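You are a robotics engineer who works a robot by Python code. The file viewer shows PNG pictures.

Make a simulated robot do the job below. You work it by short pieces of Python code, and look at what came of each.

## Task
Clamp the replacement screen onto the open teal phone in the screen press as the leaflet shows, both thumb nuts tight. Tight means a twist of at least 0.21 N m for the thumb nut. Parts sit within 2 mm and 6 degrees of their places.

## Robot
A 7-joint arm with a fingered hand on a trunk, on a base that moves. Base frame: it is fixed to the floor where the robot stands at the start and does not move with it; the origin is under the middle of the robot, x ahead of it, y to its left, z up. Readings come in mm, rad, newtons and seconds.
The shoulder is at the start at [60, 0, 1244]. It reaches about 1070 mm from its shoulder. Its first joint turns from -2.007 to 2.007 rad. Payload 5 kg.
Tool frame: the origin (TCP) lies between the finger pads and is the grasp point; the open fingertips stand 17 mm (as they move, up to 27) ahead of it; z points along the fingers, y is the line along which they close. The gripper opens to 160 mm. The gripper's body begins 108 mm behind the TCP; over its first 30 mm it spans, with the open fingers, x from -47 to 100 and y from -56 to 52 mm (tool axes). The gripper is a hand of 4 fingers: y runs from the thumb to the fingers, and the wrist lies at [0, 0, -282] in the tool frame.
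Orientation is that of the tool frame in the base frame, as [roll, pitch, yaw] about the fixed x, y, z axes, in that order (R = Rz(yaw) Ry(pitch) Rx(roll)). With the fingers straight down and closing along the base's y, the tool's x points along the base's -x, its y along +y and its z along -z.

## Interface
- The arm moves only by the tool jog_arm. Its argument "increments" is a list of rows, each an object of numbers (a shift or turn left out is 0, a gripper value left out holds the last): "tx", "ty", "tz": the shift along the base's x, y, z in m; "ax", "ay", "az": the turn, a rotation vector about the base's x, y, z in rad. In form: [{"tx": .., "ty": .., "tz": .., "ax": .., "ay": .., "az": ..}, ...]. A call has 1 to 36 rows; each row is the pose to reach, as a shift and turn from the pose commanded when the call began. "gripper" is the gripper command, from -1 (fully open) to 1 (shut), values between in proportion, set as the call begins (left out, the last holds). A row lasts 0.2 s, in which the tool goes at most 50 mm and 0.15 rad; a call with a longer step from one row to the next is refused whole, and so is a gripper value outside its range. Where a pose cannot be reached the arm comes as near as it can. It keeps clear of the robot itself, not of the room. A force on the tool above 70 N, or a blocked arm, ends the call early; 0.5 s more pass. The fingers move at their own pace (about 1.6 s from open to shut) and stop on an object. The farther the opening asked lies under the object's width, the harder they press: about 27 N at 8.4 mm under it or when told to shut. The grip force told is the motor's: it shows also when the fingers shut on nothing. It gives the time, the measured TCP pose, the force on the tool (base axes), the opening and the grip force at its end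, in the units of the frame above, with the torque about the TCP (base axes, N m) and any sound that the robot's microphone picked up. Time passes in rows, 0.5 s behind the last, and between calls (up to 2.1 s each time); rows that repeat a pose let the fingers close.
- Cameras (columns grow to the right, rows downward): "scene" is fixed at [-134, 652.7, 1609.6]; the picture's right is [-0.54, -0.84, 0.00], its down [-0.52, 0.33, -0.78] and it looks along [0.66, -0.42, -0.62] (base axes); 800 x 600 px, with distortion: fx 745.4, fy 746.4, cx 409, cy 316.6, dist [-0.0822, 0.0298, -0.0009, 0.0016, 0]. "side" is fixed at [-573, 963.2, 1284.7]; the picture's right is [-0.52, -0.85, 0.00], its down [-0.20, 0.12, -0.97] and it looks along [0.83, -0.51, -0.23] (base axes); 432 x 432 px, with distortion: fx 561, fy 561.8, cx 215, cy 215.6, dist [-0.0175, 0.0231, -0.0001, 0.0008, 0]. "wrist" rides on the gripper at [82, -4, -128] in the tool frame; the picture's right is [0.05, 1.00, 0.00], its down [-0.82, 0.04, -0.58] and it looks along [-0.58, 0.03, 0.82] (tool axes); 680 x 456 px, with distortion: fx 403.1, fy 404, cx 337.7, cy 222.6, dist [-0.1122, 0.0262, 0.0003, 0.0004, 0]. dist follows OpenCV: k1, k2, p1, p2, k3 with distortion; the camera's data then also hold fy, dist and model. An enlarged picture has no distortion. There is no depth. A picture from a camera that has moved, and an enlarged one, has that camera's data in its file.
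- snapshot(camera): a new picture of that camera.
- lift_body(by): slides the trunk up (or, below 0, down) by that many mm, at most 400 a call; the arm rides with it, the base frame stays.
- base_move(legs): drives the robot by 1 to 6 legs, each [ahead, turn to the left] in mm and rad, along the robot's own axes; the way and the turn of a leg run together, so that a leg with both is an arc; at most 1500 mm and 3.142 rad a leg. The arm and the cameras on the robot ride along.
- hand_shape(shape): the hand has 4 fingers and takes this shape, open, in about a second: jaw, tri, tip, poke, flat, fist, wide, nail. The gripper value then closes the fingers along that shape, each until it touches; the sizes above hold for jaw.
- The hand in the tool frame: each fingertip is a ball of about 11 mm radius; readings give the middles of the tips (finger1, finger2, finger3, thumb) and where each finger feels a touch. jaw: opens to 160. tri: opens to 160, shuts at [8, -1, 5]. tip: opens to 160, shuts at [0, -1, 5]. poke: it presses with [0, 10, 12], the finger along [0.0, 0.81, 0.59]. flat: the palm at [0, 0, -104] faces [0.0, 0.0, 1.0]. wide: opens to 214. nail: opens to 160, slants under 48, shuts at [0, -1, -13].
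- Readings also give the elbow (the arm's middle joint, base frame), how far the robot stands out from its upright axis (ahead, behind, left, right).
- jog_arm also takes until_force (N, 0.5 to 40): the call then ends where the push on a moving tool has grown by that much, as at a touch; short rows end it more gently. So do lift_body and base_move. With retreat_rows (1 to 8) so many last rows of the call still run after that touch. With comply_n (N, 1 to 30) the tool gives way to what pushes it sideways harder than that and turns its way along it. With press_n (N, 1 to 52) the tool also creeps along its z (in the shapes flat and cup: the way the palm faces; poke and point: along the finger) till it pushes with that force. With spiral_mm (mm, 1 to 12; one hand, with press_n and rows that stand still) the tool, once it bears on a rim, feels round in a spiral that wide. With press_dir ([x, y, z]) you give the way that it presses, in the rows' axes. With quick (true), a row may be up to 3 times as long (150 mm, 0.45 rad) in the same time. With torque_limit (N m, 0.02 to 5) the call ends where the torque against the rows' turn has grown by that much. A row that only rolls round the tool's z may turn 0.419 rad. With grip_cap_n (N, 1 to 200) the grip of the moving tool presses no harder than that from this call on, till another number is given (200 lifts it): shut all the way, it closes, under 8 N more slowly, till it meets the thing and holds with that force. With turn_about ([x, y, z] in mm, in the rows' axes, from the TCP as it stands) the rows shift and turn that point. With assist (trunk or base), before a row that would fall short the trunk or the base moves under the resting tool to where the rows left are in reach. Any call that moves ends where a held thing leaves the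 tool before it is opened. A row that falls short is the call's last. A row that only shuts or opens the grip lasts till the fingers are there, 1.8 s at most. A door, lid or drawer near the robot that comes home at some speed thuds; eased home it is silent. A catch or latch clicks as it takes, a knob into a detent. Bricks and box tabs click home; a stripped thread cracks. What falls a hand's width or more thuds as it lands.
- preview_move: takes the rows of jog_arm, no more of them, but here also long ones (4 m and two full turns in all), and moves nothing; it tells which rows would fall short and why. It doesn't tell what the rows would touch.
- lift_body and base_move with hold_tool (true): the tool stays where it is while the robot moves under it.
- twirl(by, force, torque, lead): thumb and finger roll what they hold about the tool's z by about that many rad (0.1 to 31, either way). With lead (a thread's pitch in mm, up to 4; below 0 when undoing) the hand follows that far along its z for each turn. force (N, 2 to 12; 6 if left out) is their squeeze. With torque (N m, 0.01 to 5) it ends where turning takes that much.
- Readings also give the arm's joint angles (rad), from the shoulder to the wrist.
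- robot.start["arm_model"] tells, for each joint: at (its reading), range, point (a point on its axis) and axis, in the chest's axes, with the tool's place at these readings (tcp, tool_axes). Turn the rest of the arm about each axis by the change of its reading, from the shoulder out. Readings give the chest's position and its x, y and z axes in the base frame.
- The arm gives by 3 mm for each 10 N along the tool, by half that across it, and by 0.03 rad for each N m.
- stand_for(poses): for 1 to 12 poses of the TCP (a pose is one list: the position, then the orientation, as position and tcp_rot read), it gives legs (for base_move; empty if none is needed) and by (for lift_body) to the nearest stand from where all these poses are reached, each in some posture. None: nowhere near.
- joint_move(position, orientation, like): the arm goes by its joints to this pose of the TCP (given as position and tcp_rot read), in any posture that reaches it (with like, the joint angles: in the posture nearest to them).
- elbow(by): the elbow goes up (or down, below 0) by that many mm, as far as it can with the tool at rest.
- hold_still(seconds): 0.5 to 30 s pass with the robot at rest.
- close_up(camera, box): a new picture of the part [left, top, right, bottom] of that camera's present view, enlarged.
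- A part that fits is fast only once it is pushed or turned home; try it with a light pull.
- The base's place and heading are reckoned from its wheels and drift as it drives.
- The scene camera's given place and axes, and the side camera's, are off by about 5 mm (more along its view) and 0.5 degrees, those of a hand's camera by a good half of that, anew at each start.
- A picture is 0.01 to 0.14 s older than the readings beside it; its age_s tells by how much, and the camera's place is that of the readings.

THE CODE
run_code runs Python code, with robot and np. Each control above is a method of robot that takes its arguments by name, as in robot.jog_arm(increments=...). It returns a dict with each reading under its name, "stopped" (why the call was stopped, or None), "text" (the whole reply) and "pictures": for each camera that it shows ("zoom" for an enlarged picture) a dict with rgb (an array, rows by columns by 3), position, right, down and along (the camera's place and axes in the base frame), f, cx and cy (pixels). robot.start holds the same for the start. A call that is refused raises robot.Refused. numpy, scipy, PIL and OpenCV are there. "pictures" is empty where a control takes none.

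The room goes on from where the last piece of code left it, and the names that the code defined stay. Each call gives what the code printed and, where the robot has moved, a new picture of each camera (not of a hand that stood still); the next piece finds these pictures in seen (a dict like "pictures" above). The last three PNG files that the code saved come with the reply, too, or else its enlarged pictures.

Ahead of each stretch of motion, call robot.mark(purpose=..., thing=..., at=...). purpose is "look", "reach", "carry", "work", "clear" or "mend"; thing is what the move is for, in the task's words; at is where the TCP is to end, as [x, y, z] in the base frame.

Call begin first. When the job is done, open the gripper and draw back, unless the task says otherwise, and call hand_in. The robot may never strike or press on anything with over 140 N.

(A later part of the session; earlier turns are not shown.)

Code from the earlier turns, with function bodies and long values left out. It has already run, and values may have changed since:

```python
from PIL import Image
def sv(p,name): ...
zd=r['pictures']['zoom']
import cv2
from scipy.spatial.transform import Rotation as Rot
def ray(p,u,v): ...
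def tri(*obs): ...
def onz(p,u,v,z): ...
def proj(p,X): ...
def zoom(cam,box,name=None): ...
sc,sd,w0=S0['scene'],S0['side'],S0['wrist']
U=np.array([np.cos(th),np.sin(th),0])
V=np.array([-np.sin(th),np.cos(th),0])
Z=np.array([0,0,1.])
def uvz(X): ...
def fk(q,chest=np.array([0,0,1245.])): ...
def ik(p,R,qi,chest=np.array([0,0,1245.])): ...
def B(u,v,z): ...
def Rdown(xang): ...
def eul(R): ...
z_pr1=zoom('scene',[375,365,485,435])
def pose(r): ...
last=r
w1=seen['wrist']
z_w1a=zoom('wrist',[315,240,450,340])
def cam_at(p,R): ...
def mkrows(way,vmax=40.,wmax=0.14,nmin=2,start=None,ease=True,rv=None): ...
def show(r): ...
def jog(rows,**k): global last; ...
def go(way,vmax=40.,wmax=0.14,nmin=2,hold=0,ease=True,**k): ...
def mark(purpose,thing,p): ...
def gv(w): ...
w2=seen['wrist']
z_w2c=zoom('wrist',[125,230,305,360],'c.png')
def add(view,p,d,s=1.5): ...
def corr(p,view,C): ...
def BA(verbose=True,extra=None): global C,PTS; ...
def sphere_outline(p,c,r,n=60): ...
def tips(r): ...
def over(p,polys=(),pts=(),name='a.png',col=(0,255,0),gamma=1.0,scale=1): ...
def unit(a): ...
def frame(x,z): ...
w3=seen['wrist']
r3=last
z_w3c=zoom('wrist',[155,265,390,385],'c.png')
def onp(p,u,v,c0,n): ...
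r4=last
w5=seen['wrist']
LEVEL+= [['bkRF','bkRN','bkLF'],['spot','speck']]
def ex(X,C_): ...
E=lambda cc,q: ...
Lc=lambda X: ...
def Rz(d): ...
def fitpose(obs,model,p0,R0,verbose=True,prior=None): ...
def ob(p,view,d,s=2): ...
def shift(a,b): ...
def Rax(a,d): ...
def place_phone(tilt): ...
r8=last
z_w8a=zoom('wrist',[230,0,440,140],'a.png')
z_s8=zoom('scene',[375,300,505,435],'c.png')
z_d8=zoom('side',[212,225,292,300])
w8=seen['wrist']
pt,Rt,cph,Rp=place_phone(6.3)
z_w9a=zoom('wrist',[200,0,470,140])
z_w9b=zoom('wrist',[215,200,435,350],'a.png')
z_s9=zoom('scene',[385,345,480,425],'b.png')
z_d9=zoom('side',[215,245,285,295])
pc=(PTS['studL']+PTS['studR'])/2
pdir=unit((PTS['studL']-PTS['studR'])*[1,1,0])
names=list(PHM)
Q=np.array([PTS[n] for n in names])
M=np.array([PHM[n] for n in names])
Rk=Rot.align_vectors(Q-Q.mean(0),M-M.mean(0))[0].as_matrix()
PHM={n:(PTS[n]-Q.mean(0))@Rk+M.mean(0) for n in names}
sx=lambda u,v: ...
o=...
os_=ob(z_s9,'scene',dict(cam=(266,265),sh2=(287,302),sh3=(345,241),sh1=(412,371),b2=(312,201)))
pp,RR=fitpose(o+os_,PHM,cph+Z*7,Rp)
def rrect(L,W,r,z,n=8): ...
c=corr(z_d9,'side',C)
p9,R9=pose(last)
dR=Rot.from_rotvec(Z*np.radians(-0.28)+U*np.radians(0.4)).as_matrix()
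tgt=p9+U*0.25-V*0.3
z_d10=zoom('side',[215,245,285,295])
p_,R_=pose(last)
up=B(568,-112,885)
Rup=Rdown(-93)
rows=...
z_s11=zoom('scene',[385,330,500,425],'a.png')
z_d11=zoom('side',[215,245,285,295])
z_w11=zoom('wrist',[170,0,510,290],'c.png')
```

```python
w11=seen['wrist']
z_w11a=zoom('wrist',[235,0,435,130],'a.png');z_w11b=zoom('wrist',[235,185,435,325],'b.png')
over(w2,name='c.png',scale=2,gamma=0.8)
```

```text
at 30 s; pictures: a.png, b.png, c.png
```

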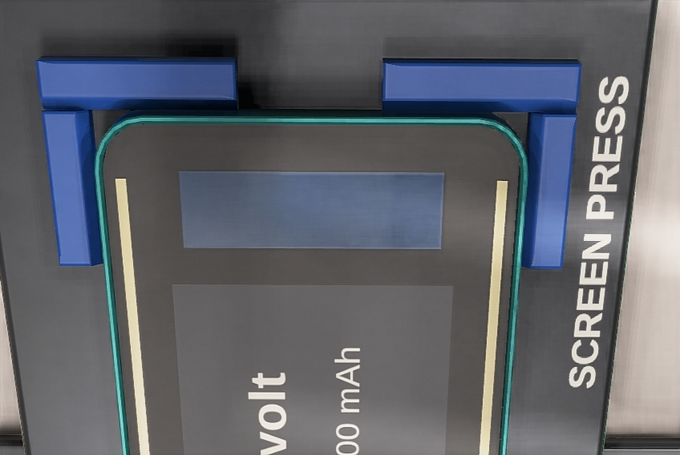

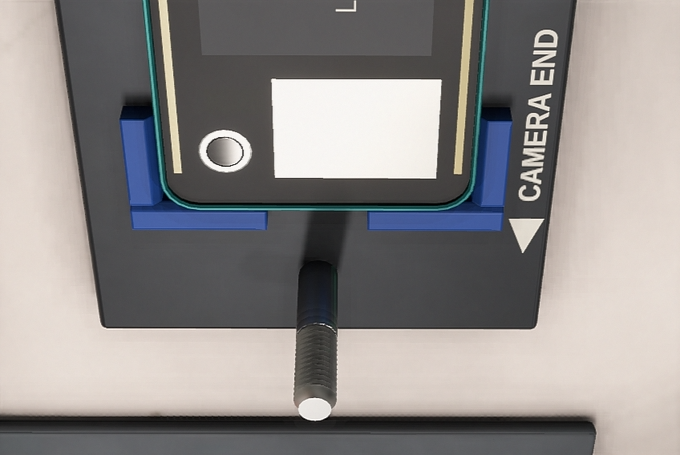

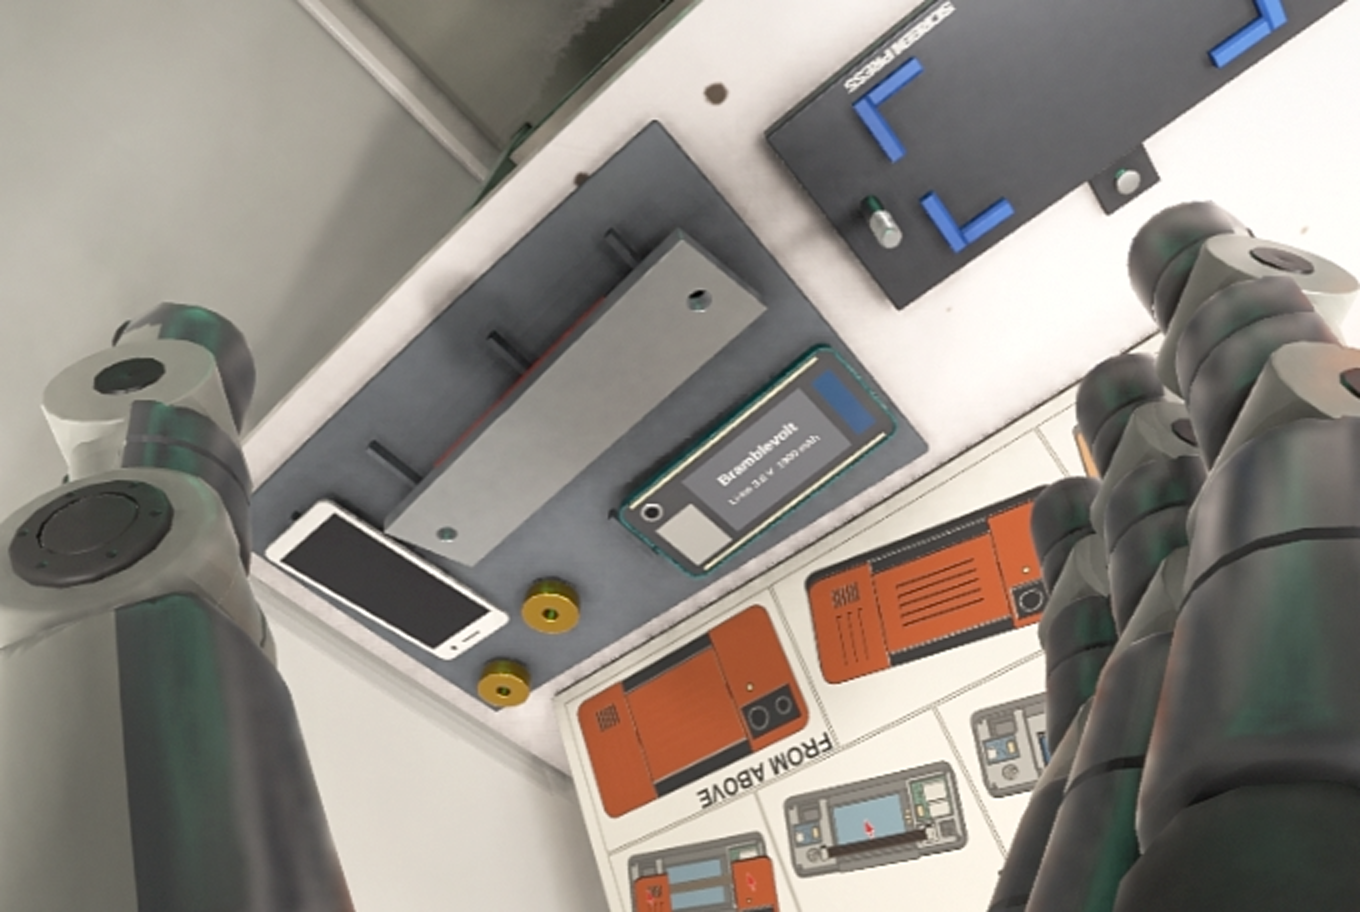

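```python
add('w11',z_w11a,dict(bkRF=(37,62),bkRN=(581,65),u3_11=(179,171),u4_11=(444,172),u1_11=(441,248),u2_11=(184,248),b3_11=(172,284),b4_11=(453,286)),1.5)
add('w11',z_w11b,dict(bkLF=(133,228),bkLN=(502,230),studL=(315,409),pl4=(102,327),pl3=(536,328),cam11=(225,151),sh2_11=(275,178),sh3_11=(272,79),sh4_11=(442,79),sh1_11=(436,178),b2_11=(202,55),b1_11=(431,55)),1.5)
add('w11',z_w11,dict(scrF=(158,241),scrN=(481,242)),1.5)
add('scene',z_pr1,dict(bkLN=(446,350)),2)
add('scene',z_s11,dict(cam11=(222,351),sh2_11=(240,382),sh3_11=(290,328),sh4_11=(392,377),sh1_11=(345,429),b2_11=(260,298),b1_11=(397,361),b3_11=(405,148),b4_11=(538,205),u3_11=(438,121),u4_11=(560,172)),2)
LEVEL[-2].append('bkLN')
BA(verbose=False,extra=ex)
for k in ['wrist','w8','w9','w11']: print(k,C[k][:3],np.degrees(C[k][3:]))
for n in ['bkRF','bkRN','bkLF','bkLN','studL','studR','pl4','pl3','scr1','scr2','scr3','scr4','fcam','nutA','nutB','bar1','bar2','mat1']: print(n,uvz(PTS[n]))
nm={'cam':'cam11',**{k:k+'_11' for k in ['sh1','sh2','sh3','sh4','b1','b2','b3','b4','u3','u4']}}
Q=np.array([PTS[v] for v in nm.values()]);M=np.array([PHM[k] for k in nm])
Rk=Rot.align_vectors(Q-Q.mean(0),M-M.mean(0))[0].as_matrix();ph_seat=Q.mean(0)-Rk@M.mean(0);print('phone seat',uvz(ph_seat),uvz(Rk.T)*1000)
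c=corr(z_w11a,'w11',C);c2=corr(z_w11b,'w11',C)
print([uvz(onz(c,*q,ph_seat[2])) for q in [(95,170),(104,170),(528,180),(520,180),(300,116),(300,124)]],[uvz(onz(c2,*q,ph_seat[2])) for q in [(159,170),(479,170),(320,211),(320,206)]])
def crop(p,box,s,name): 
    im=p['rgb'][box[1]:box[3],box[0]:box[2]].astype(np.uint8);Image.fromarray(cv2.resize(im,None,fx=s,fy=s,interpolation=cv2.INTER_CUBIC)).save(name)
crop(w1,[250,0,370,150],5,'a.png');crop(sc,[500,450,780,600],3,'b.png');crop(w2,[130,0,280,110],6,'c.png')
```

```text
wrist [0.59 2.22 3.93] [-0.14 -0.01  0.14]
w8 [-0.3  -0.48 -0.03] [-0.01  0.    0.03]
w9 [0.32 0.6  0.17] [ 0.03 -0.   -0.05]
w11 [-0.07 -0.28 -0.35] [-0.04 -0.   -0.  ]
bkRF [ 607.39 -165.44  815.66]
bkRN [ 536.19 -164.98  815.64]
bkLF [608.48 -28.71 815.63]
bkLN [537.16 -28.39 815.72]
studL [572.94 -12.64 847.12]
studR [ 571.53 -180.92  847.12]
pl4 [618.69   2.43 810.36]
pl3 [527.3    3.15 810.41]
scr1 [ 623.44 -506.74  809.49]
scr2 [ 623.61 -457.33  809.64]
scr3 [ 524.39 -456.29  818.28]
scr4 [ 523.96 -505.89  818.17]
fcam [ 630.08 -497.13  809.12]
nutA [ 665.28 -491.6   821.13]
nutB [ 639.04 -424.87  821.12]
bar1 [ 591.71 -433.28  817.11]
bar2 [ 544.08 -436.69  829.82]
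mat1 [ 492.45 -525.59  804.45]
phone seat [571.95 -96.99 817.69] [[   3.79  999.99    0.35]
 [-999.94    3.78   10.44]
 [  10.44   -0.39  999.95]]
[array([ 600.98, -152.68,  817.69]), array([ 599.76, -152.68,  817.69]), array([ 542.38, -151.33,  817.69]), array([ 543.46, -151.33,  817.69]), array([ 573.14, -159.28,  817.69]), array([ 573.17, -158.32,  817.69])] [array([601.82, -44.56, 817.69]), array([542.6 , -44.37, 817.69]), array([572.17, -34.69, 817.69]), array([572.16, -35.91, 817.69])]
at 30 s; pictures: a.png, b.png, c.png
```

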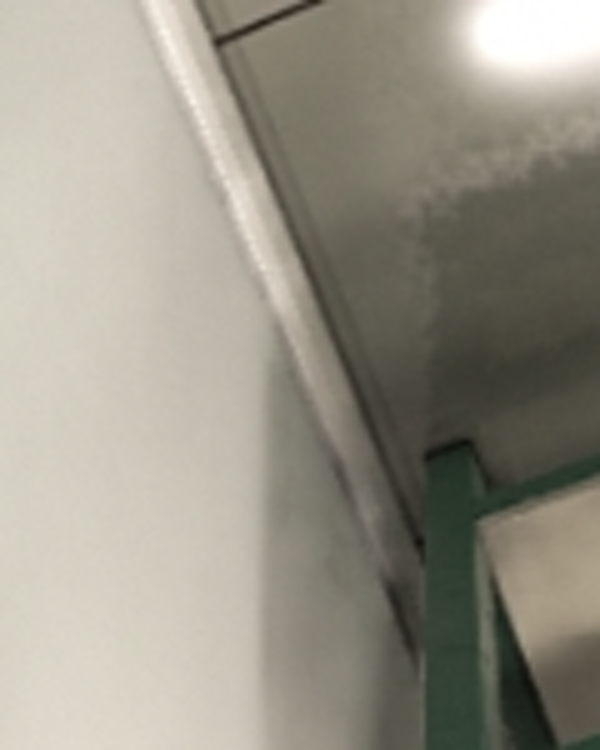

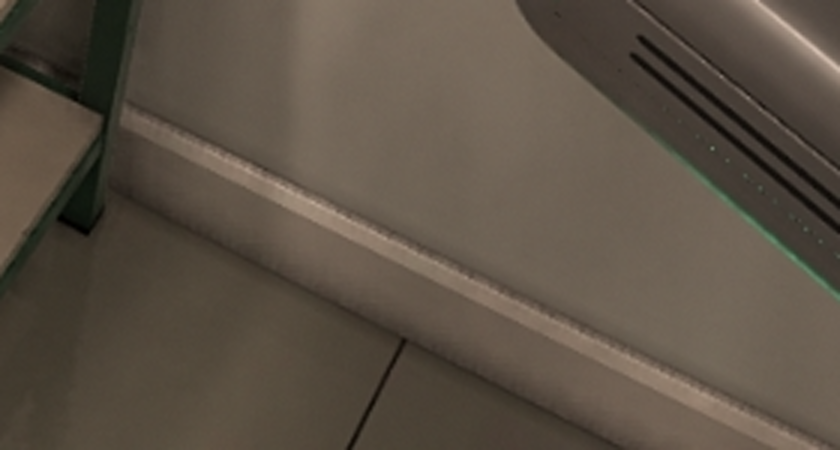

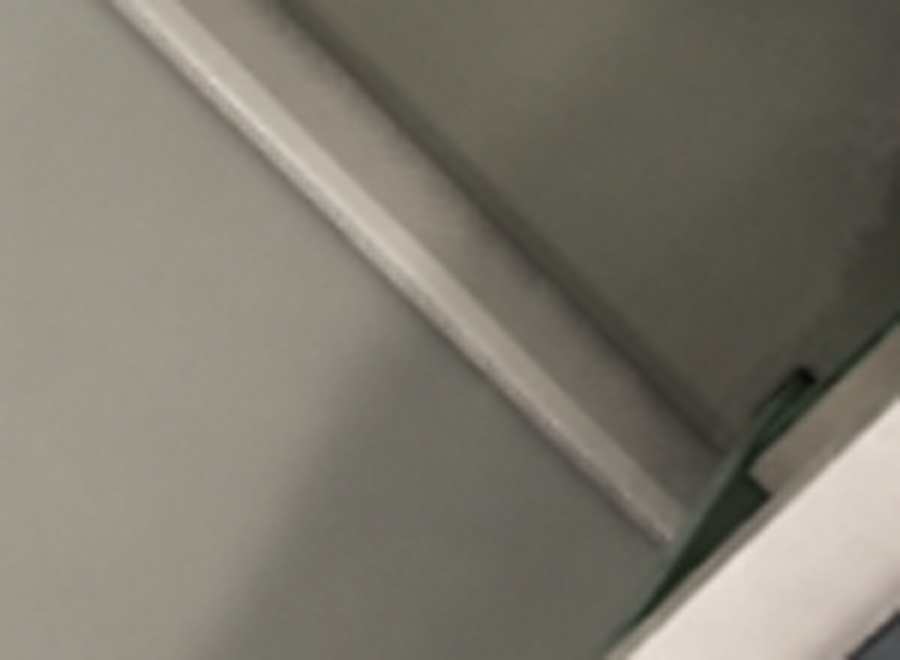

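```python
def line_at(p,view,pts,zs):
    c=corr(p,view,C);return [[uvz(onz(c,u,v,z))[:2].round(0).tolist() for u,v in pts] for z in zs]
zs_=(60,80,100)
print(line_at(w1,'w1',[(250+142/5,0),(250+412/5,655/5)],zs_))
print(line_at(sc,'scene',[(500+130/3,450+104/3),(500+820/3,450+440/3)],zs_))
print(line_at(w2,'w2',[(130+106/6,0),(130+660/6,545/6)],zs_))
print('bench end',line_at(z_w3c,'w3',[(30,338),(660,367)],(801.5,)),line_at(z_w1a,'w1',[(0,12),(222,455)],(801.5,)))
print('leaflet',line_at(z_w2c,'w2',[(560,402)],(803,)))
for xa_,via in ((-180,-135),(0,-45)):
    way=[(B(580,-300,900),Rdown(via)),(B(575,-482,860),Rdown(xa_)),(B(575,-482,812),Rdown(xa_))]
    print(xa_,robot.preview_move(increments=mkrows(way))['text'])
# screen outline
c=corr(z_w2c,'w2',C)
Q=np.array([PTS[n] for n in('scr1','scr2','scr3','scr4','fcam')]);sc_c=Q[:4].mean(0);n_s=np.linalg.svd(Q-Q.mean(0))[2][2];n_s*=np.sign(n_s[2]);print(uvz(sc_c),uvz(n_s)*1000)
print([uvz(onp(c,*q,sc_c,n_s)) for q in [(100,120),(140,81),(100,190),(340,326),(440,303),(420,215),(250,116)]])
```

```text
[[[202.0, -560.0], [609.0, -565.0]], [[201.0, -557.0], [601.0, -562.0]], [[200.0, -553.0], [594.0, -558.0]]]
[[[527.0, -590.0], [-70.0, -585.0]], [[522.0, -574.0], [-68.0, -569.0]], [[517.0, -558.0], [-65.0, -553.0]]]
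[[[214.0, -572.0], [516.0, -572.0]], [[219.0, -564.0], [515.0, -565.0]], [[223.0, -556.0], [514.0, -557.0]]]
bench end [[[488.0, -546.0], [695.0, -549.0]]] [[[472.0, -541.0], [709.0, -550.0]]]
leaflet [[[702.0, -493.0]]]
-180 every row is in reach
fingertips at the last pose, as now bent (base frame): [[657.0, -132.0, 806.0], [684.0, -119.0, 807.0], [712.0, -108.0, 807.0], [760.0, -287.0, 809.0]]
0 every row is in reach
fingertips at the last pose, as now bent (base frame): [[787.0, -273.0, 806.0], [760.0, -285.0, 807.0], [732.0, -297.0, 807.0], [684.0, -118.0, 809.0]]
[ 573.85 -481.56  813.89] [ 86.21  -2.4  996.27]
[array([ 515.03, -483.21,  818.98]), array([ 514.22, -462.15,  819.1 ]), array([ 530.97, -508.83,  817.54]), array([ 621.05, -512.04,  809.74]), array([ 636.31, -479.67,  808.49]), array([ 603.96, -450.79,  811.36]), array([ 543.07, -452.04,  816.63])]
at 30 s; pictures: scene, wrist, side
```

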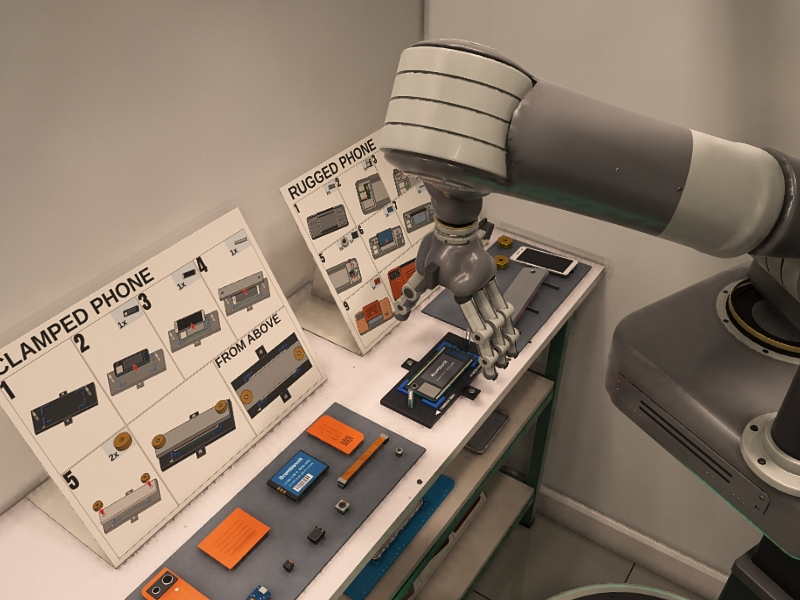

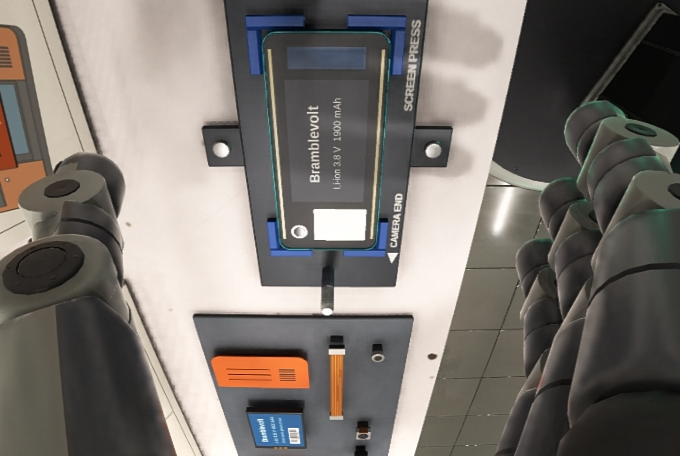

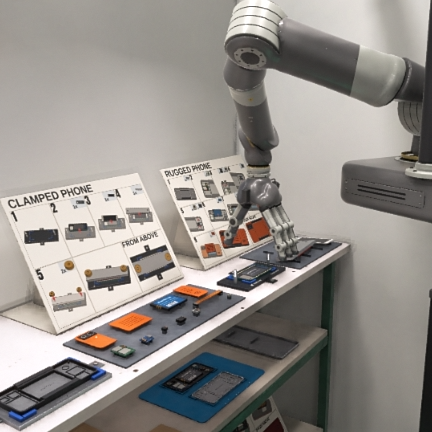

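```python
xs=unit((PTS['scr1']+PTS['scr2'])-(PTS['scr3']+PTS['scr4']));Rs0=frame(xs,n_s)
def outl(cen,R,L,W,r,zs,views,names=('a.png','b.png','c.png'),sc_=1.5):
    for (z,v),n in zip(views,names):
        c=corr(z,v,C);over(c,[proj(c,cen+rrect(L,W,r,h)@R.T) for h in zs],name=n,gamma=0.8,scale=sc_)
s0=sc_c+xs*1.3
outl(s0,Rs0,122,56.5,6,(0,-2.5),[(zd,'scene'),(z_w2c,'w2'),(z_w1a,'w1')])
mark('reach','replacement screen',B(575,-481.5,812))
last=robot.hand_shape(shape='nail');show(last)
```

```text
t 31.1 stop None uvz [ 567.75 -112.39  883.7 ] xang -92.94 zaxis [   -6.    -2. -1000.] F [-0.69  0.42  0.5 ] M [ 0.01  0.   -0.01] w 159.0 ff 0.0
   fingertips: [[29.8, 118.8, -10.1], [-0.5, 91.2, 5.8], [-30.1, 123.1, -14.0], [0.1, -93.5, 4.2]]
   joint angles: [-1.248, 1.176, -1.112, 2.15, 1.133, 1.155, 1.682]
   robot x, y, heading: [89.3, 0.9, 0.004]
at 31 s; pictures: scene, wrist, side, a.png, b.png, c.png
```

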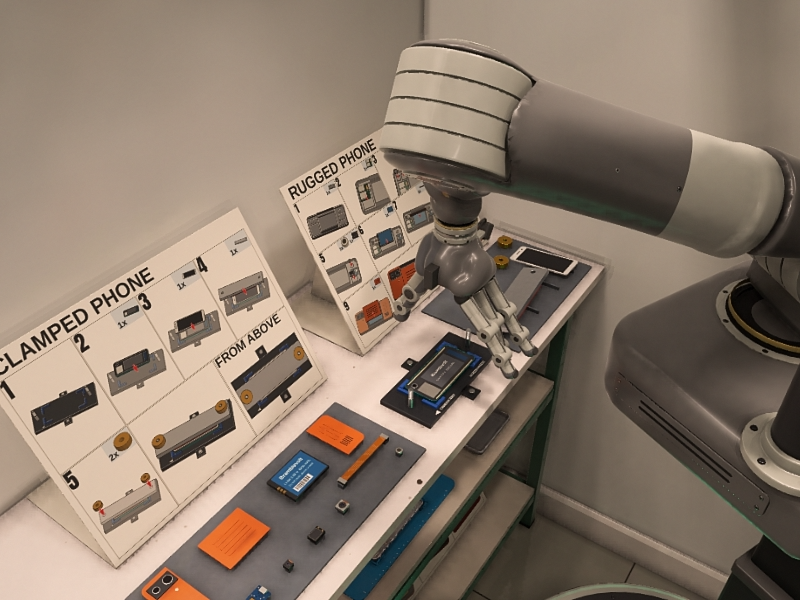

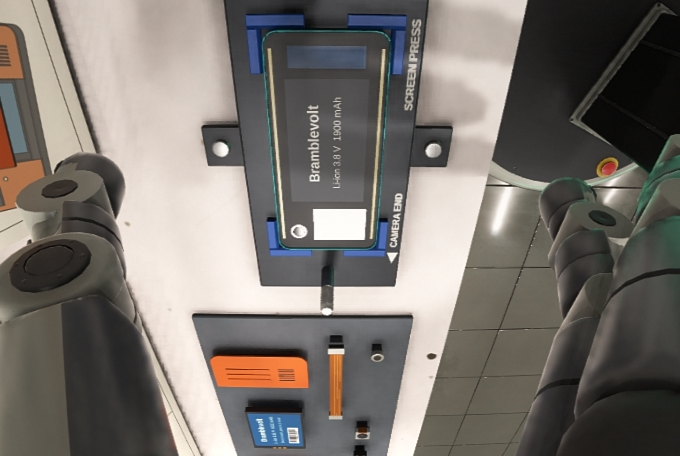

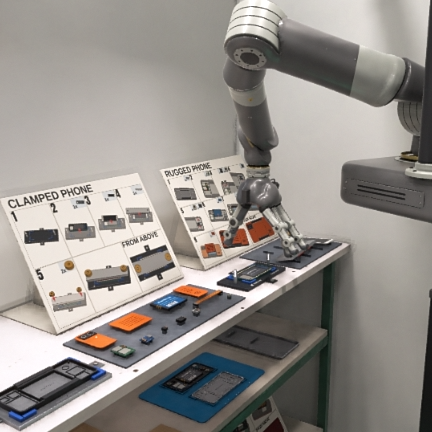

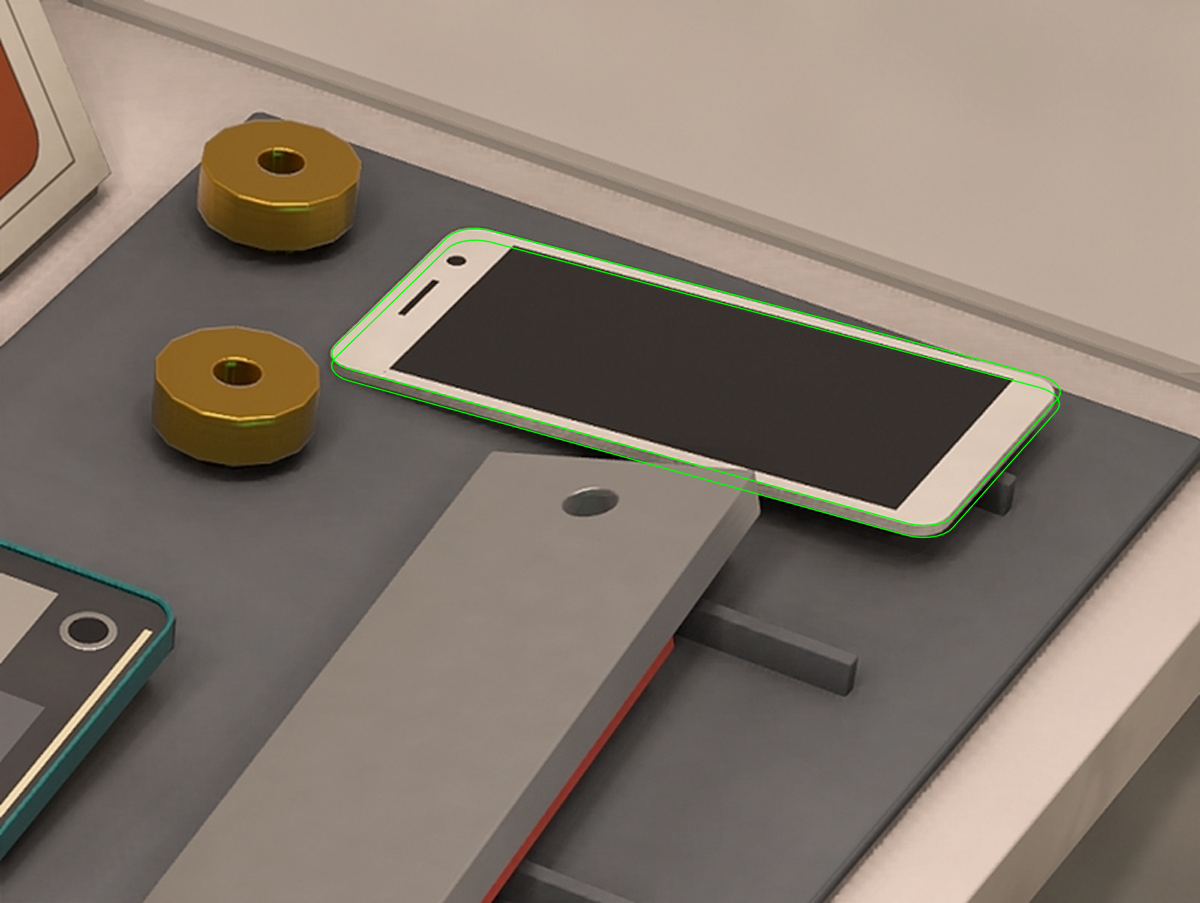

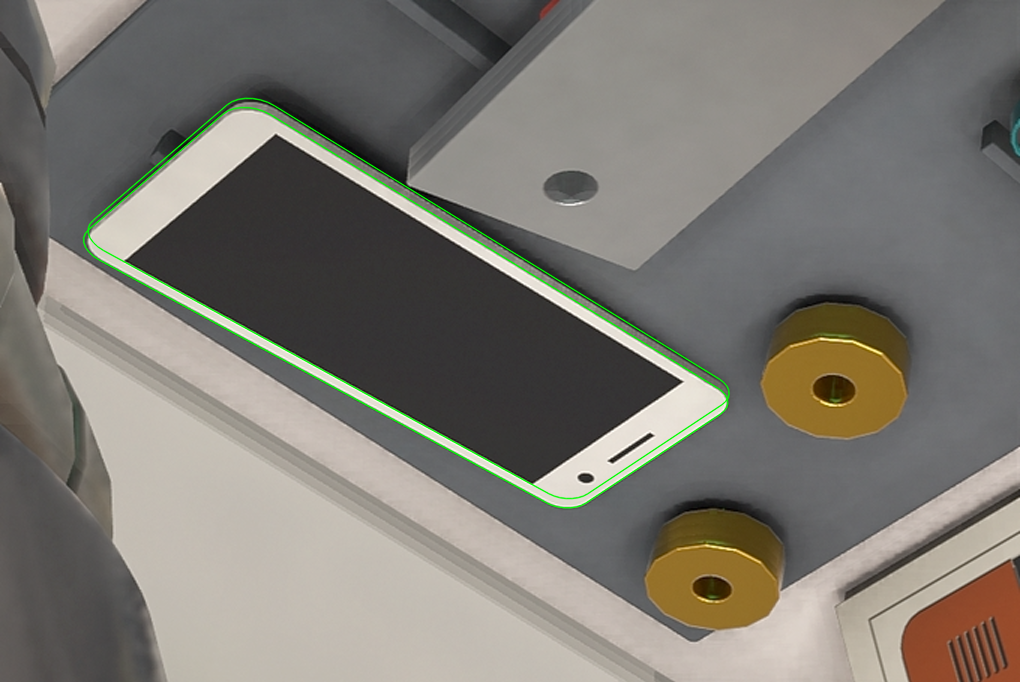

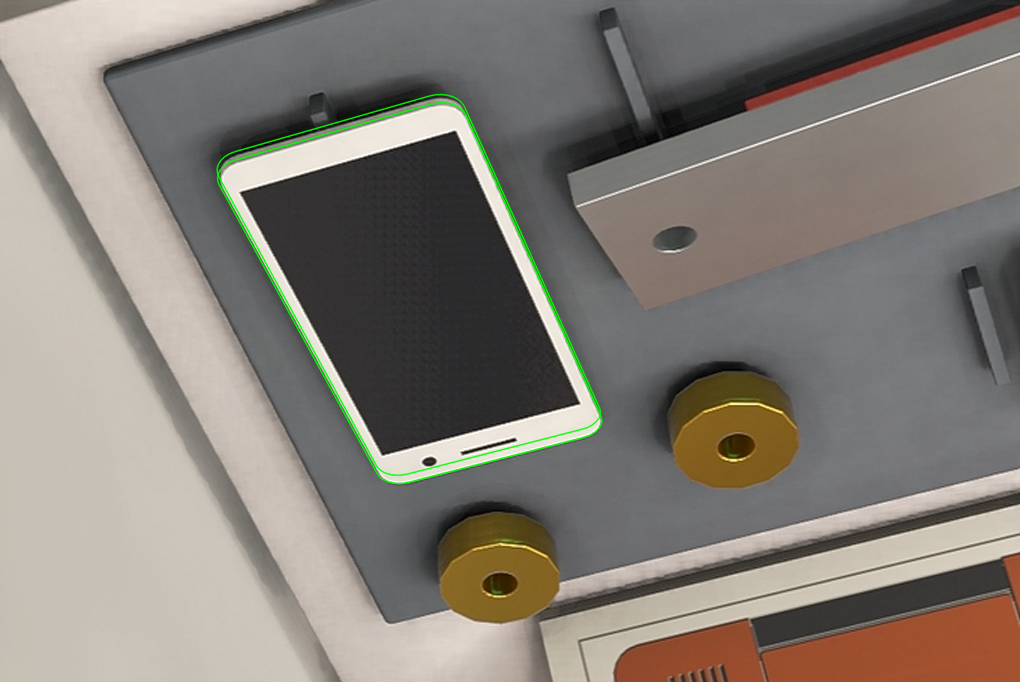

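```python
r=go([(B(574,-255,885),Rdown(-112))],gripper=gv(44),vmax=25,hold=1)
r12=last
zh=zoom('scene',[430,215,560,325]);zh2=zoom('side',[235,195,325,265]);zf=zoom('wrist',[200,110,500,310])
for z,v,n in ((zf,'w12','a.png'),(zh,'scene','b.png'),(zh2,'side','c.png')):
    c=corr(z,v,C);over(c,[sphere_outline(c,t,11) for t in tips(last)],proj(c,tips(last)),n,gamma=0.7,scale=1.3 if v=='scene' else (2.4 if v=='side' else 1.5))
```

```text
t 33.4 stop None uvz [ 572.75 -253.67  887.  ] xang -111.91 zaxis [    6.    -2. -1000.] F [ 0.6  -0.38  0.3 ] M [ 0.01  0.   -0.03] w 47.3 ff 0.0
   fingertips: [[30.0, 120.5, -11.5], [0.2, 29.5, -14.0], [-29.5, 122.7, -13.4], [-0.4, -36.5, -8.9]]
   joint angles: [-0.92, 1.241, -1.157, 2.023, 1.087, 1.251, 1.756]
   joints allow a turn about the tool's z of: [1.396, -6.283]
   robot x, y, heading: [89.3, 0.9, 0.004]
at 33 s; pictures: scene, wrist, side, a.png, b.png, c.png
```

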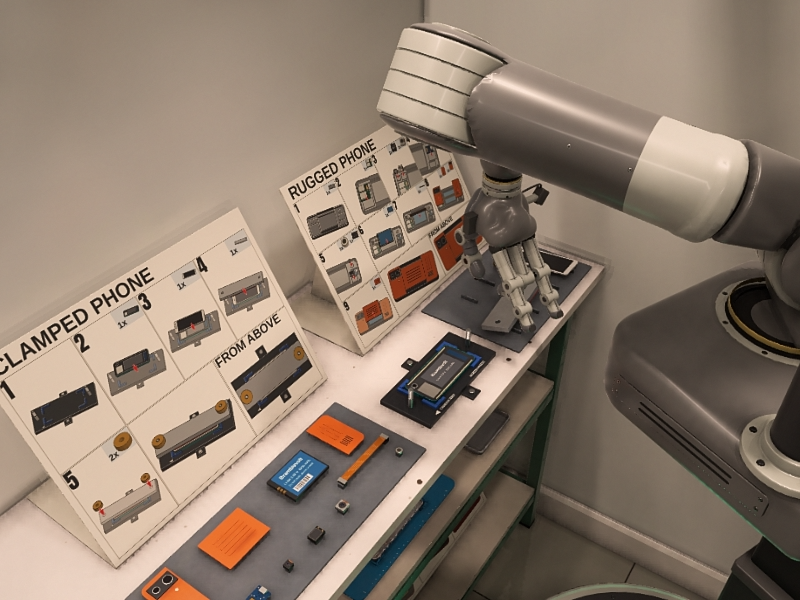

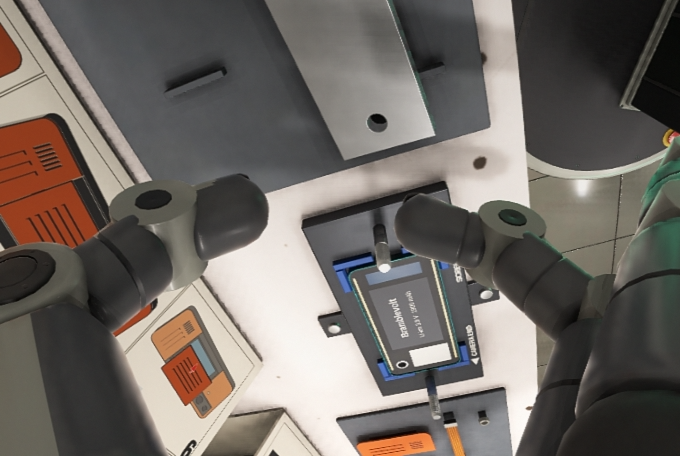

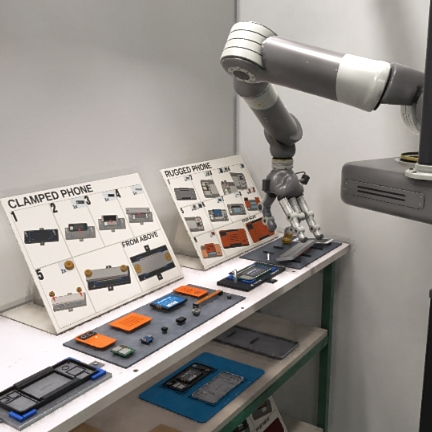

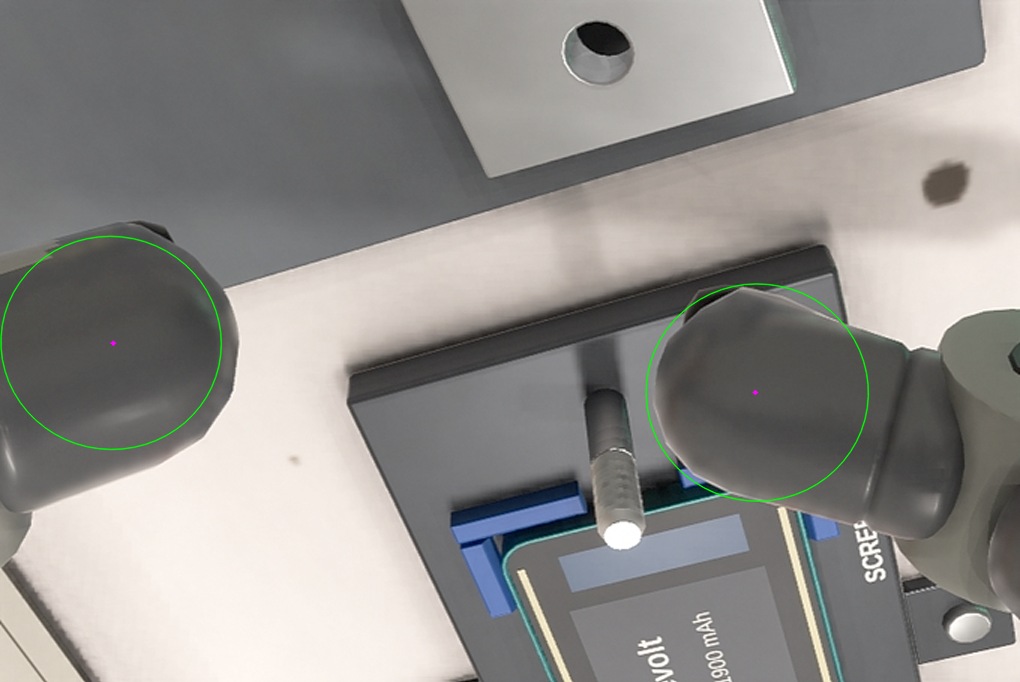

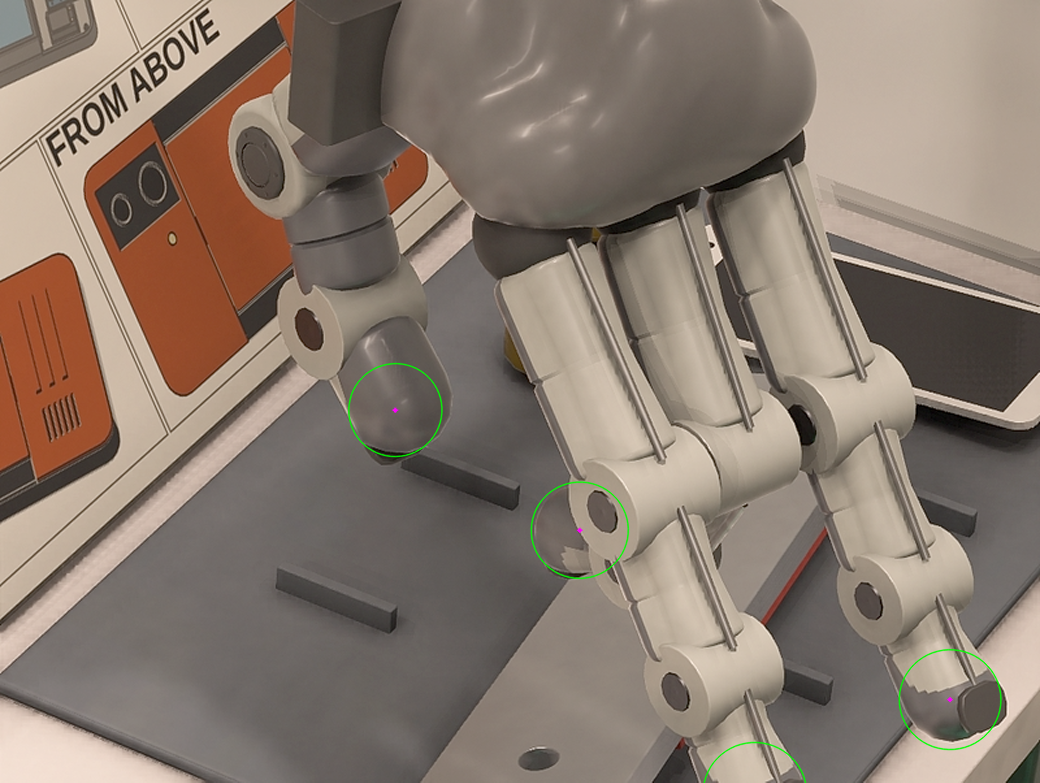

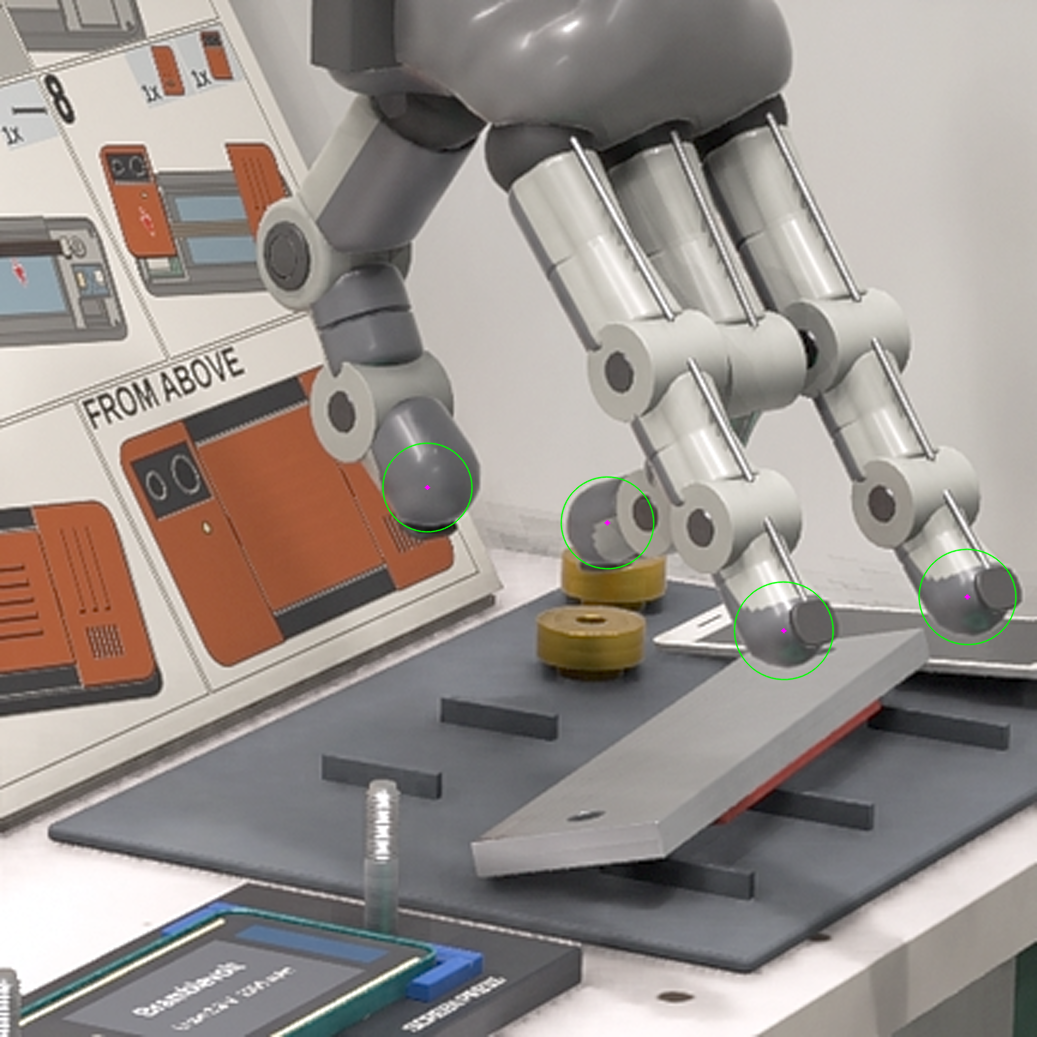

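```python
def tool_on_x(w,r_,view,u,v,x):
    p,R=pose(r_);c=corr(w,view,C);X=onp(c,u,v,p+R[:,0]*x,R[:,0]);return R.T@(X-p)
for x in (40,42):
    print('w3 67.6',tool_on_x(w3,r3,'w3',667,187,x),tool_on_x(w3,r3,'w3',551,117,x))
    print('w5 54.3',tool_on_x(w5,r4,'w5',650,181,x),tool_on_x(w5,r4,'w5',532,113,x))
    print('w8 45',tool_on_x(w8,r8,'w8',631,180,x),tool_on_x(w8,r8,'w8',511,110,x),'rim',tool_on_x(w8,r8,'w8',678,195,x))
print('thumb caps',tool_on_x(w3,r3,'w3',166,191,13),tool_on_x(w3,r3,'w3',40,263,15),tool_on_x(w3,r3,'w3',124,205,13))
p8,R8=pose(r8)
X,e=tri((corr(z_s8,'scene',C),476,193),(corr(z_d8,'side',C),268.5,70.5));print(R8.T@(X-p8),e)
X,e=tri((corr(z_s8,'scene',C),260,140),(corr(z_d8,'side',C),112,117));print('thumb IP cap',R8.T@(X-p8),e)
print('rib end',uvz(tri((corr(z_w1a,'w1',C),212,66),(corr(zd,'scene',C),673,319))[0]))
w12=seen['wrist'];c=corr(w12,'w12',C)
nb=unit(np.cross(PTS['bar1']-PTS['bar2'],PTS['bar3']-PTS['bar2']));nb*=np.sign(nb[2]);print(uvz(nb))
print([uvz(onp(c,*q,PTS['bar1'],nb)) for q in [(344.5,160),(434,137),(376,122.5),(392,0),(266,0)]],uvz(PTS['bar4']),uvz(PTS['bar3']),uvz(PTS['holeNear']))
```

```text
w3 67.6 [ 40.    69.58 -55.22] [ 40.    60.43 -16.96]
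w5 54.3 [ 40.    69.61 -49.86] [40.   57.91 -9.04]
w8 45 [ 40.    64.24 -49.36] [40.   50.85 -8.13] rim [ 40.    72.24 -54.95]
w3 67.6 [ 42.    65.62 -59.03] [ 42.    56.97 -22.88]
w5 54.3 [ 42.    65.76 -53.73] [ 42.    54.66 -15.  ]
w8 45 [ 42.    60.7  -53.26] [ 42.    48.01 -14.18] rim [ 42.    68.29 -58.57]
thumb caps [ 13.   -50.81 -22.21] [ 15.   -67.95 -58.63] [ 13.   -60.27 -30.57]
[-40.86  59.52 -52.03] [0.27 0.27]
thumb IP cap [-13.77 -46.07 -19.8 ] [0.01 0.01]
rib end [ 512.41 -482.98  812.04]
[0.26 0.02 0.97]
[array([ 575.8 , -234.62,  817.5 ]), array([ 528.93, -238.46,  830.01]), array([ 553.79, -251.9 ,  823.67]), array([ 532.43, -303.28,  830.34]), array([ 583.33, -319.66,  817.14])] [ 577.19 -236.04  817.36] [ 529.48 -239.66  829.89] [ 554.46 -252.46  823.75]
at 33 s; pictures: none, as the robot has not moved
```

```python
last=robot.hand_shape(shape='jaw');show(last)
s0=sc_c+xs*1.3; Rs0=frame(xs,n_s)
def screen_grasp(s0,Rs0,roll=10.5,xl=-51.3):
    Rg=Rax(Rs0[:,0],-roll)@frame(Rs0[:,0],-Rs0[:,2])
    f2=s0+Rs0@np.array([xl,-26.8,10.4])
    return f2-Rg@np.array([0,29.6,6.4]),Rg
pg,Rg=screen_grasp(s0,Rs0)
tN=np.array([[30,29.6,6.4],[0,29.6,6.4],[-30,29.6,6.4],[0,-37,4.2]])
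print(uvz(pg),uvz(Rg.T),(pg+tN@Rg.T-s0)@Rs0,uvz(pg+tN@Rg.T))
way=[(B(548,-375,895),Rz(-50)@Rg),(pg+n_s*52+V*14,Rz(-10)@Rg),(pg+n_s*34,Rg)]
rows=mkrows(way,vmax=[30,30,12]);print(robot.preview_move(increments=rows)['text'])
```

```text
t 34.3 stop None uvz [ 573.34 -254.81  887.3 ] xang -111.91 zaxis [    6.    -2. -1000.] F [ 0.25 -0.66 -0.2 ] M [-0.01 -0.04  0.02] w 159.0 ff 0.0
   fingertips: [[30.4, 90.2, 6.8], [-0.2, 87.3, 7.1], [-29.8, 93.1, 4.8], [-0.6, -91.3, 5.0]]
   joint angles: [-0.918, 1.241, -1.157, 2.025, 1.087, 1.25, 1.752]
   robot x, y, heading: [89.3, 0.9, 0.004]
[ 525.05 -477.64  829.47] [[ 1.   -0.01 -0.09]
 [ 0.01 -0.98  0.18]
 [-0.09 -0.18 -0.98]] [[-21.3  -26.8   10.4 ]
 [-51.3  -26.8   10.4 ]
 [-81.3  -26.8   10.4 ]
 [-51.3   39.09   0.43]] [[ 554.56 -508.2   825.94]
 [ 524.68 -507.91  828.52]
 [ 494.79 -507.63  831.11]
 [ 524.45 -442.01  818.69]]
every row is in reach
fingertips at the last pose, as now bent (base frame): [[743.0, -288.0, 869.0], [714.0, -297.0, 871.0], [689.0, -314.0, 877.0], [640.0, -136.0, 840.0]]
at 34 s; pictures: scene, wrist, side
```

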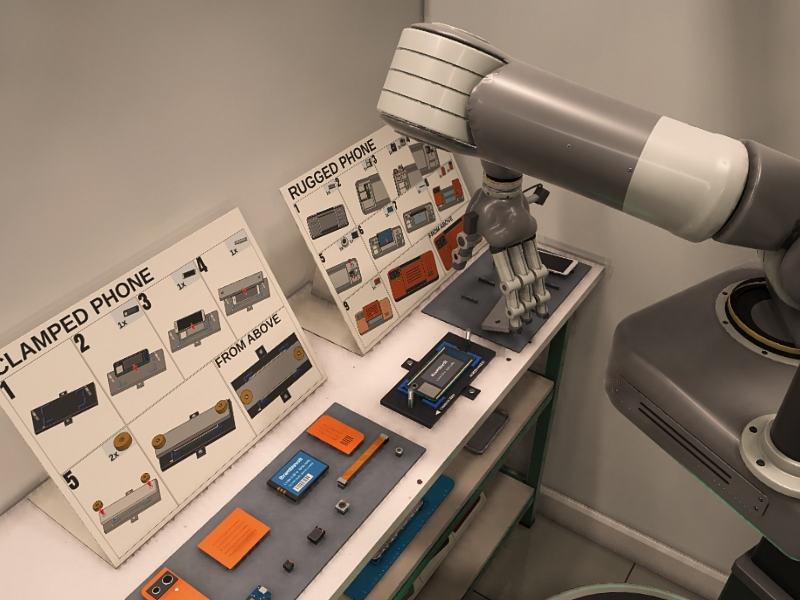

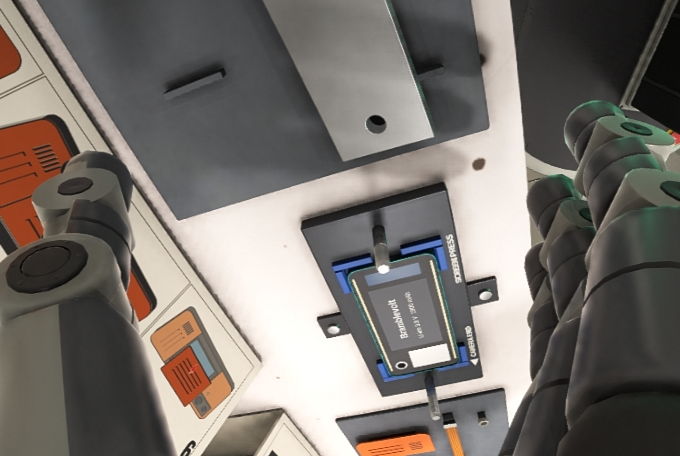

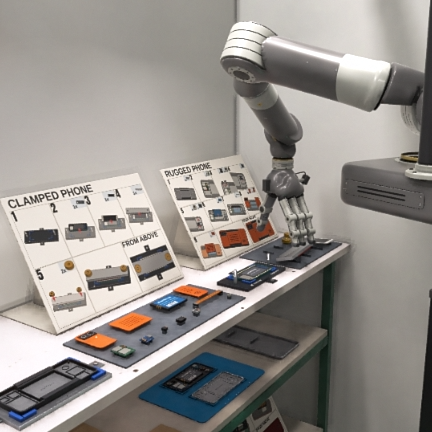

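```python
mark('reach','replacement screen',pg)
r=jog(rows+[rows[-1]],gripper=gv(56))
r13=last
z_w13a=zoom('wrist',[210,0,470,175],'a.png'); z_w13b=zoom('wrist',[120,80,540,360])
zh=zoom('scene',[490,205,610,305]);zh2=zoom('side',[275,195,355,265])
for z,v,n in ((zh,'scene','b.png'),(zh2,'side','c.png')):
    c=corr(z,v,C);over(c,[sphere_outline(c,t,11) for t in tips(last)],proj(c,tips(last)),n,gamma=0.7,scale=1.3 if v=='scene' else 2.2)
```

```text
t 38.1 stop None uvz [ 528.87 -477.    862.9 ] xang -0.46 zaxis [ -92. -183. -979.] F [ 0.18 -1.07 -0.9 ] M [ 0.01 -0.04  0.01] w 55.4 ff 0.0
   fingertips: [[29.5, 38.1, 6.4], [0.4, 38.1, 5.4], [-30.3, 38.7, 6.6], [-0.3, -41.2, 3.5]]
   joint angles: [-0.281, 1.087, -0.77, 1.735, 0.668, 0.73, 0.077]
   joints allow a turn about the tool's z of: [3.491, -4.363]
   robot x, y, heading: [89.3, 0.9, 0.004]
at 38 s; pictures: scene, wrist, side, a.png, b.png, c.png
```

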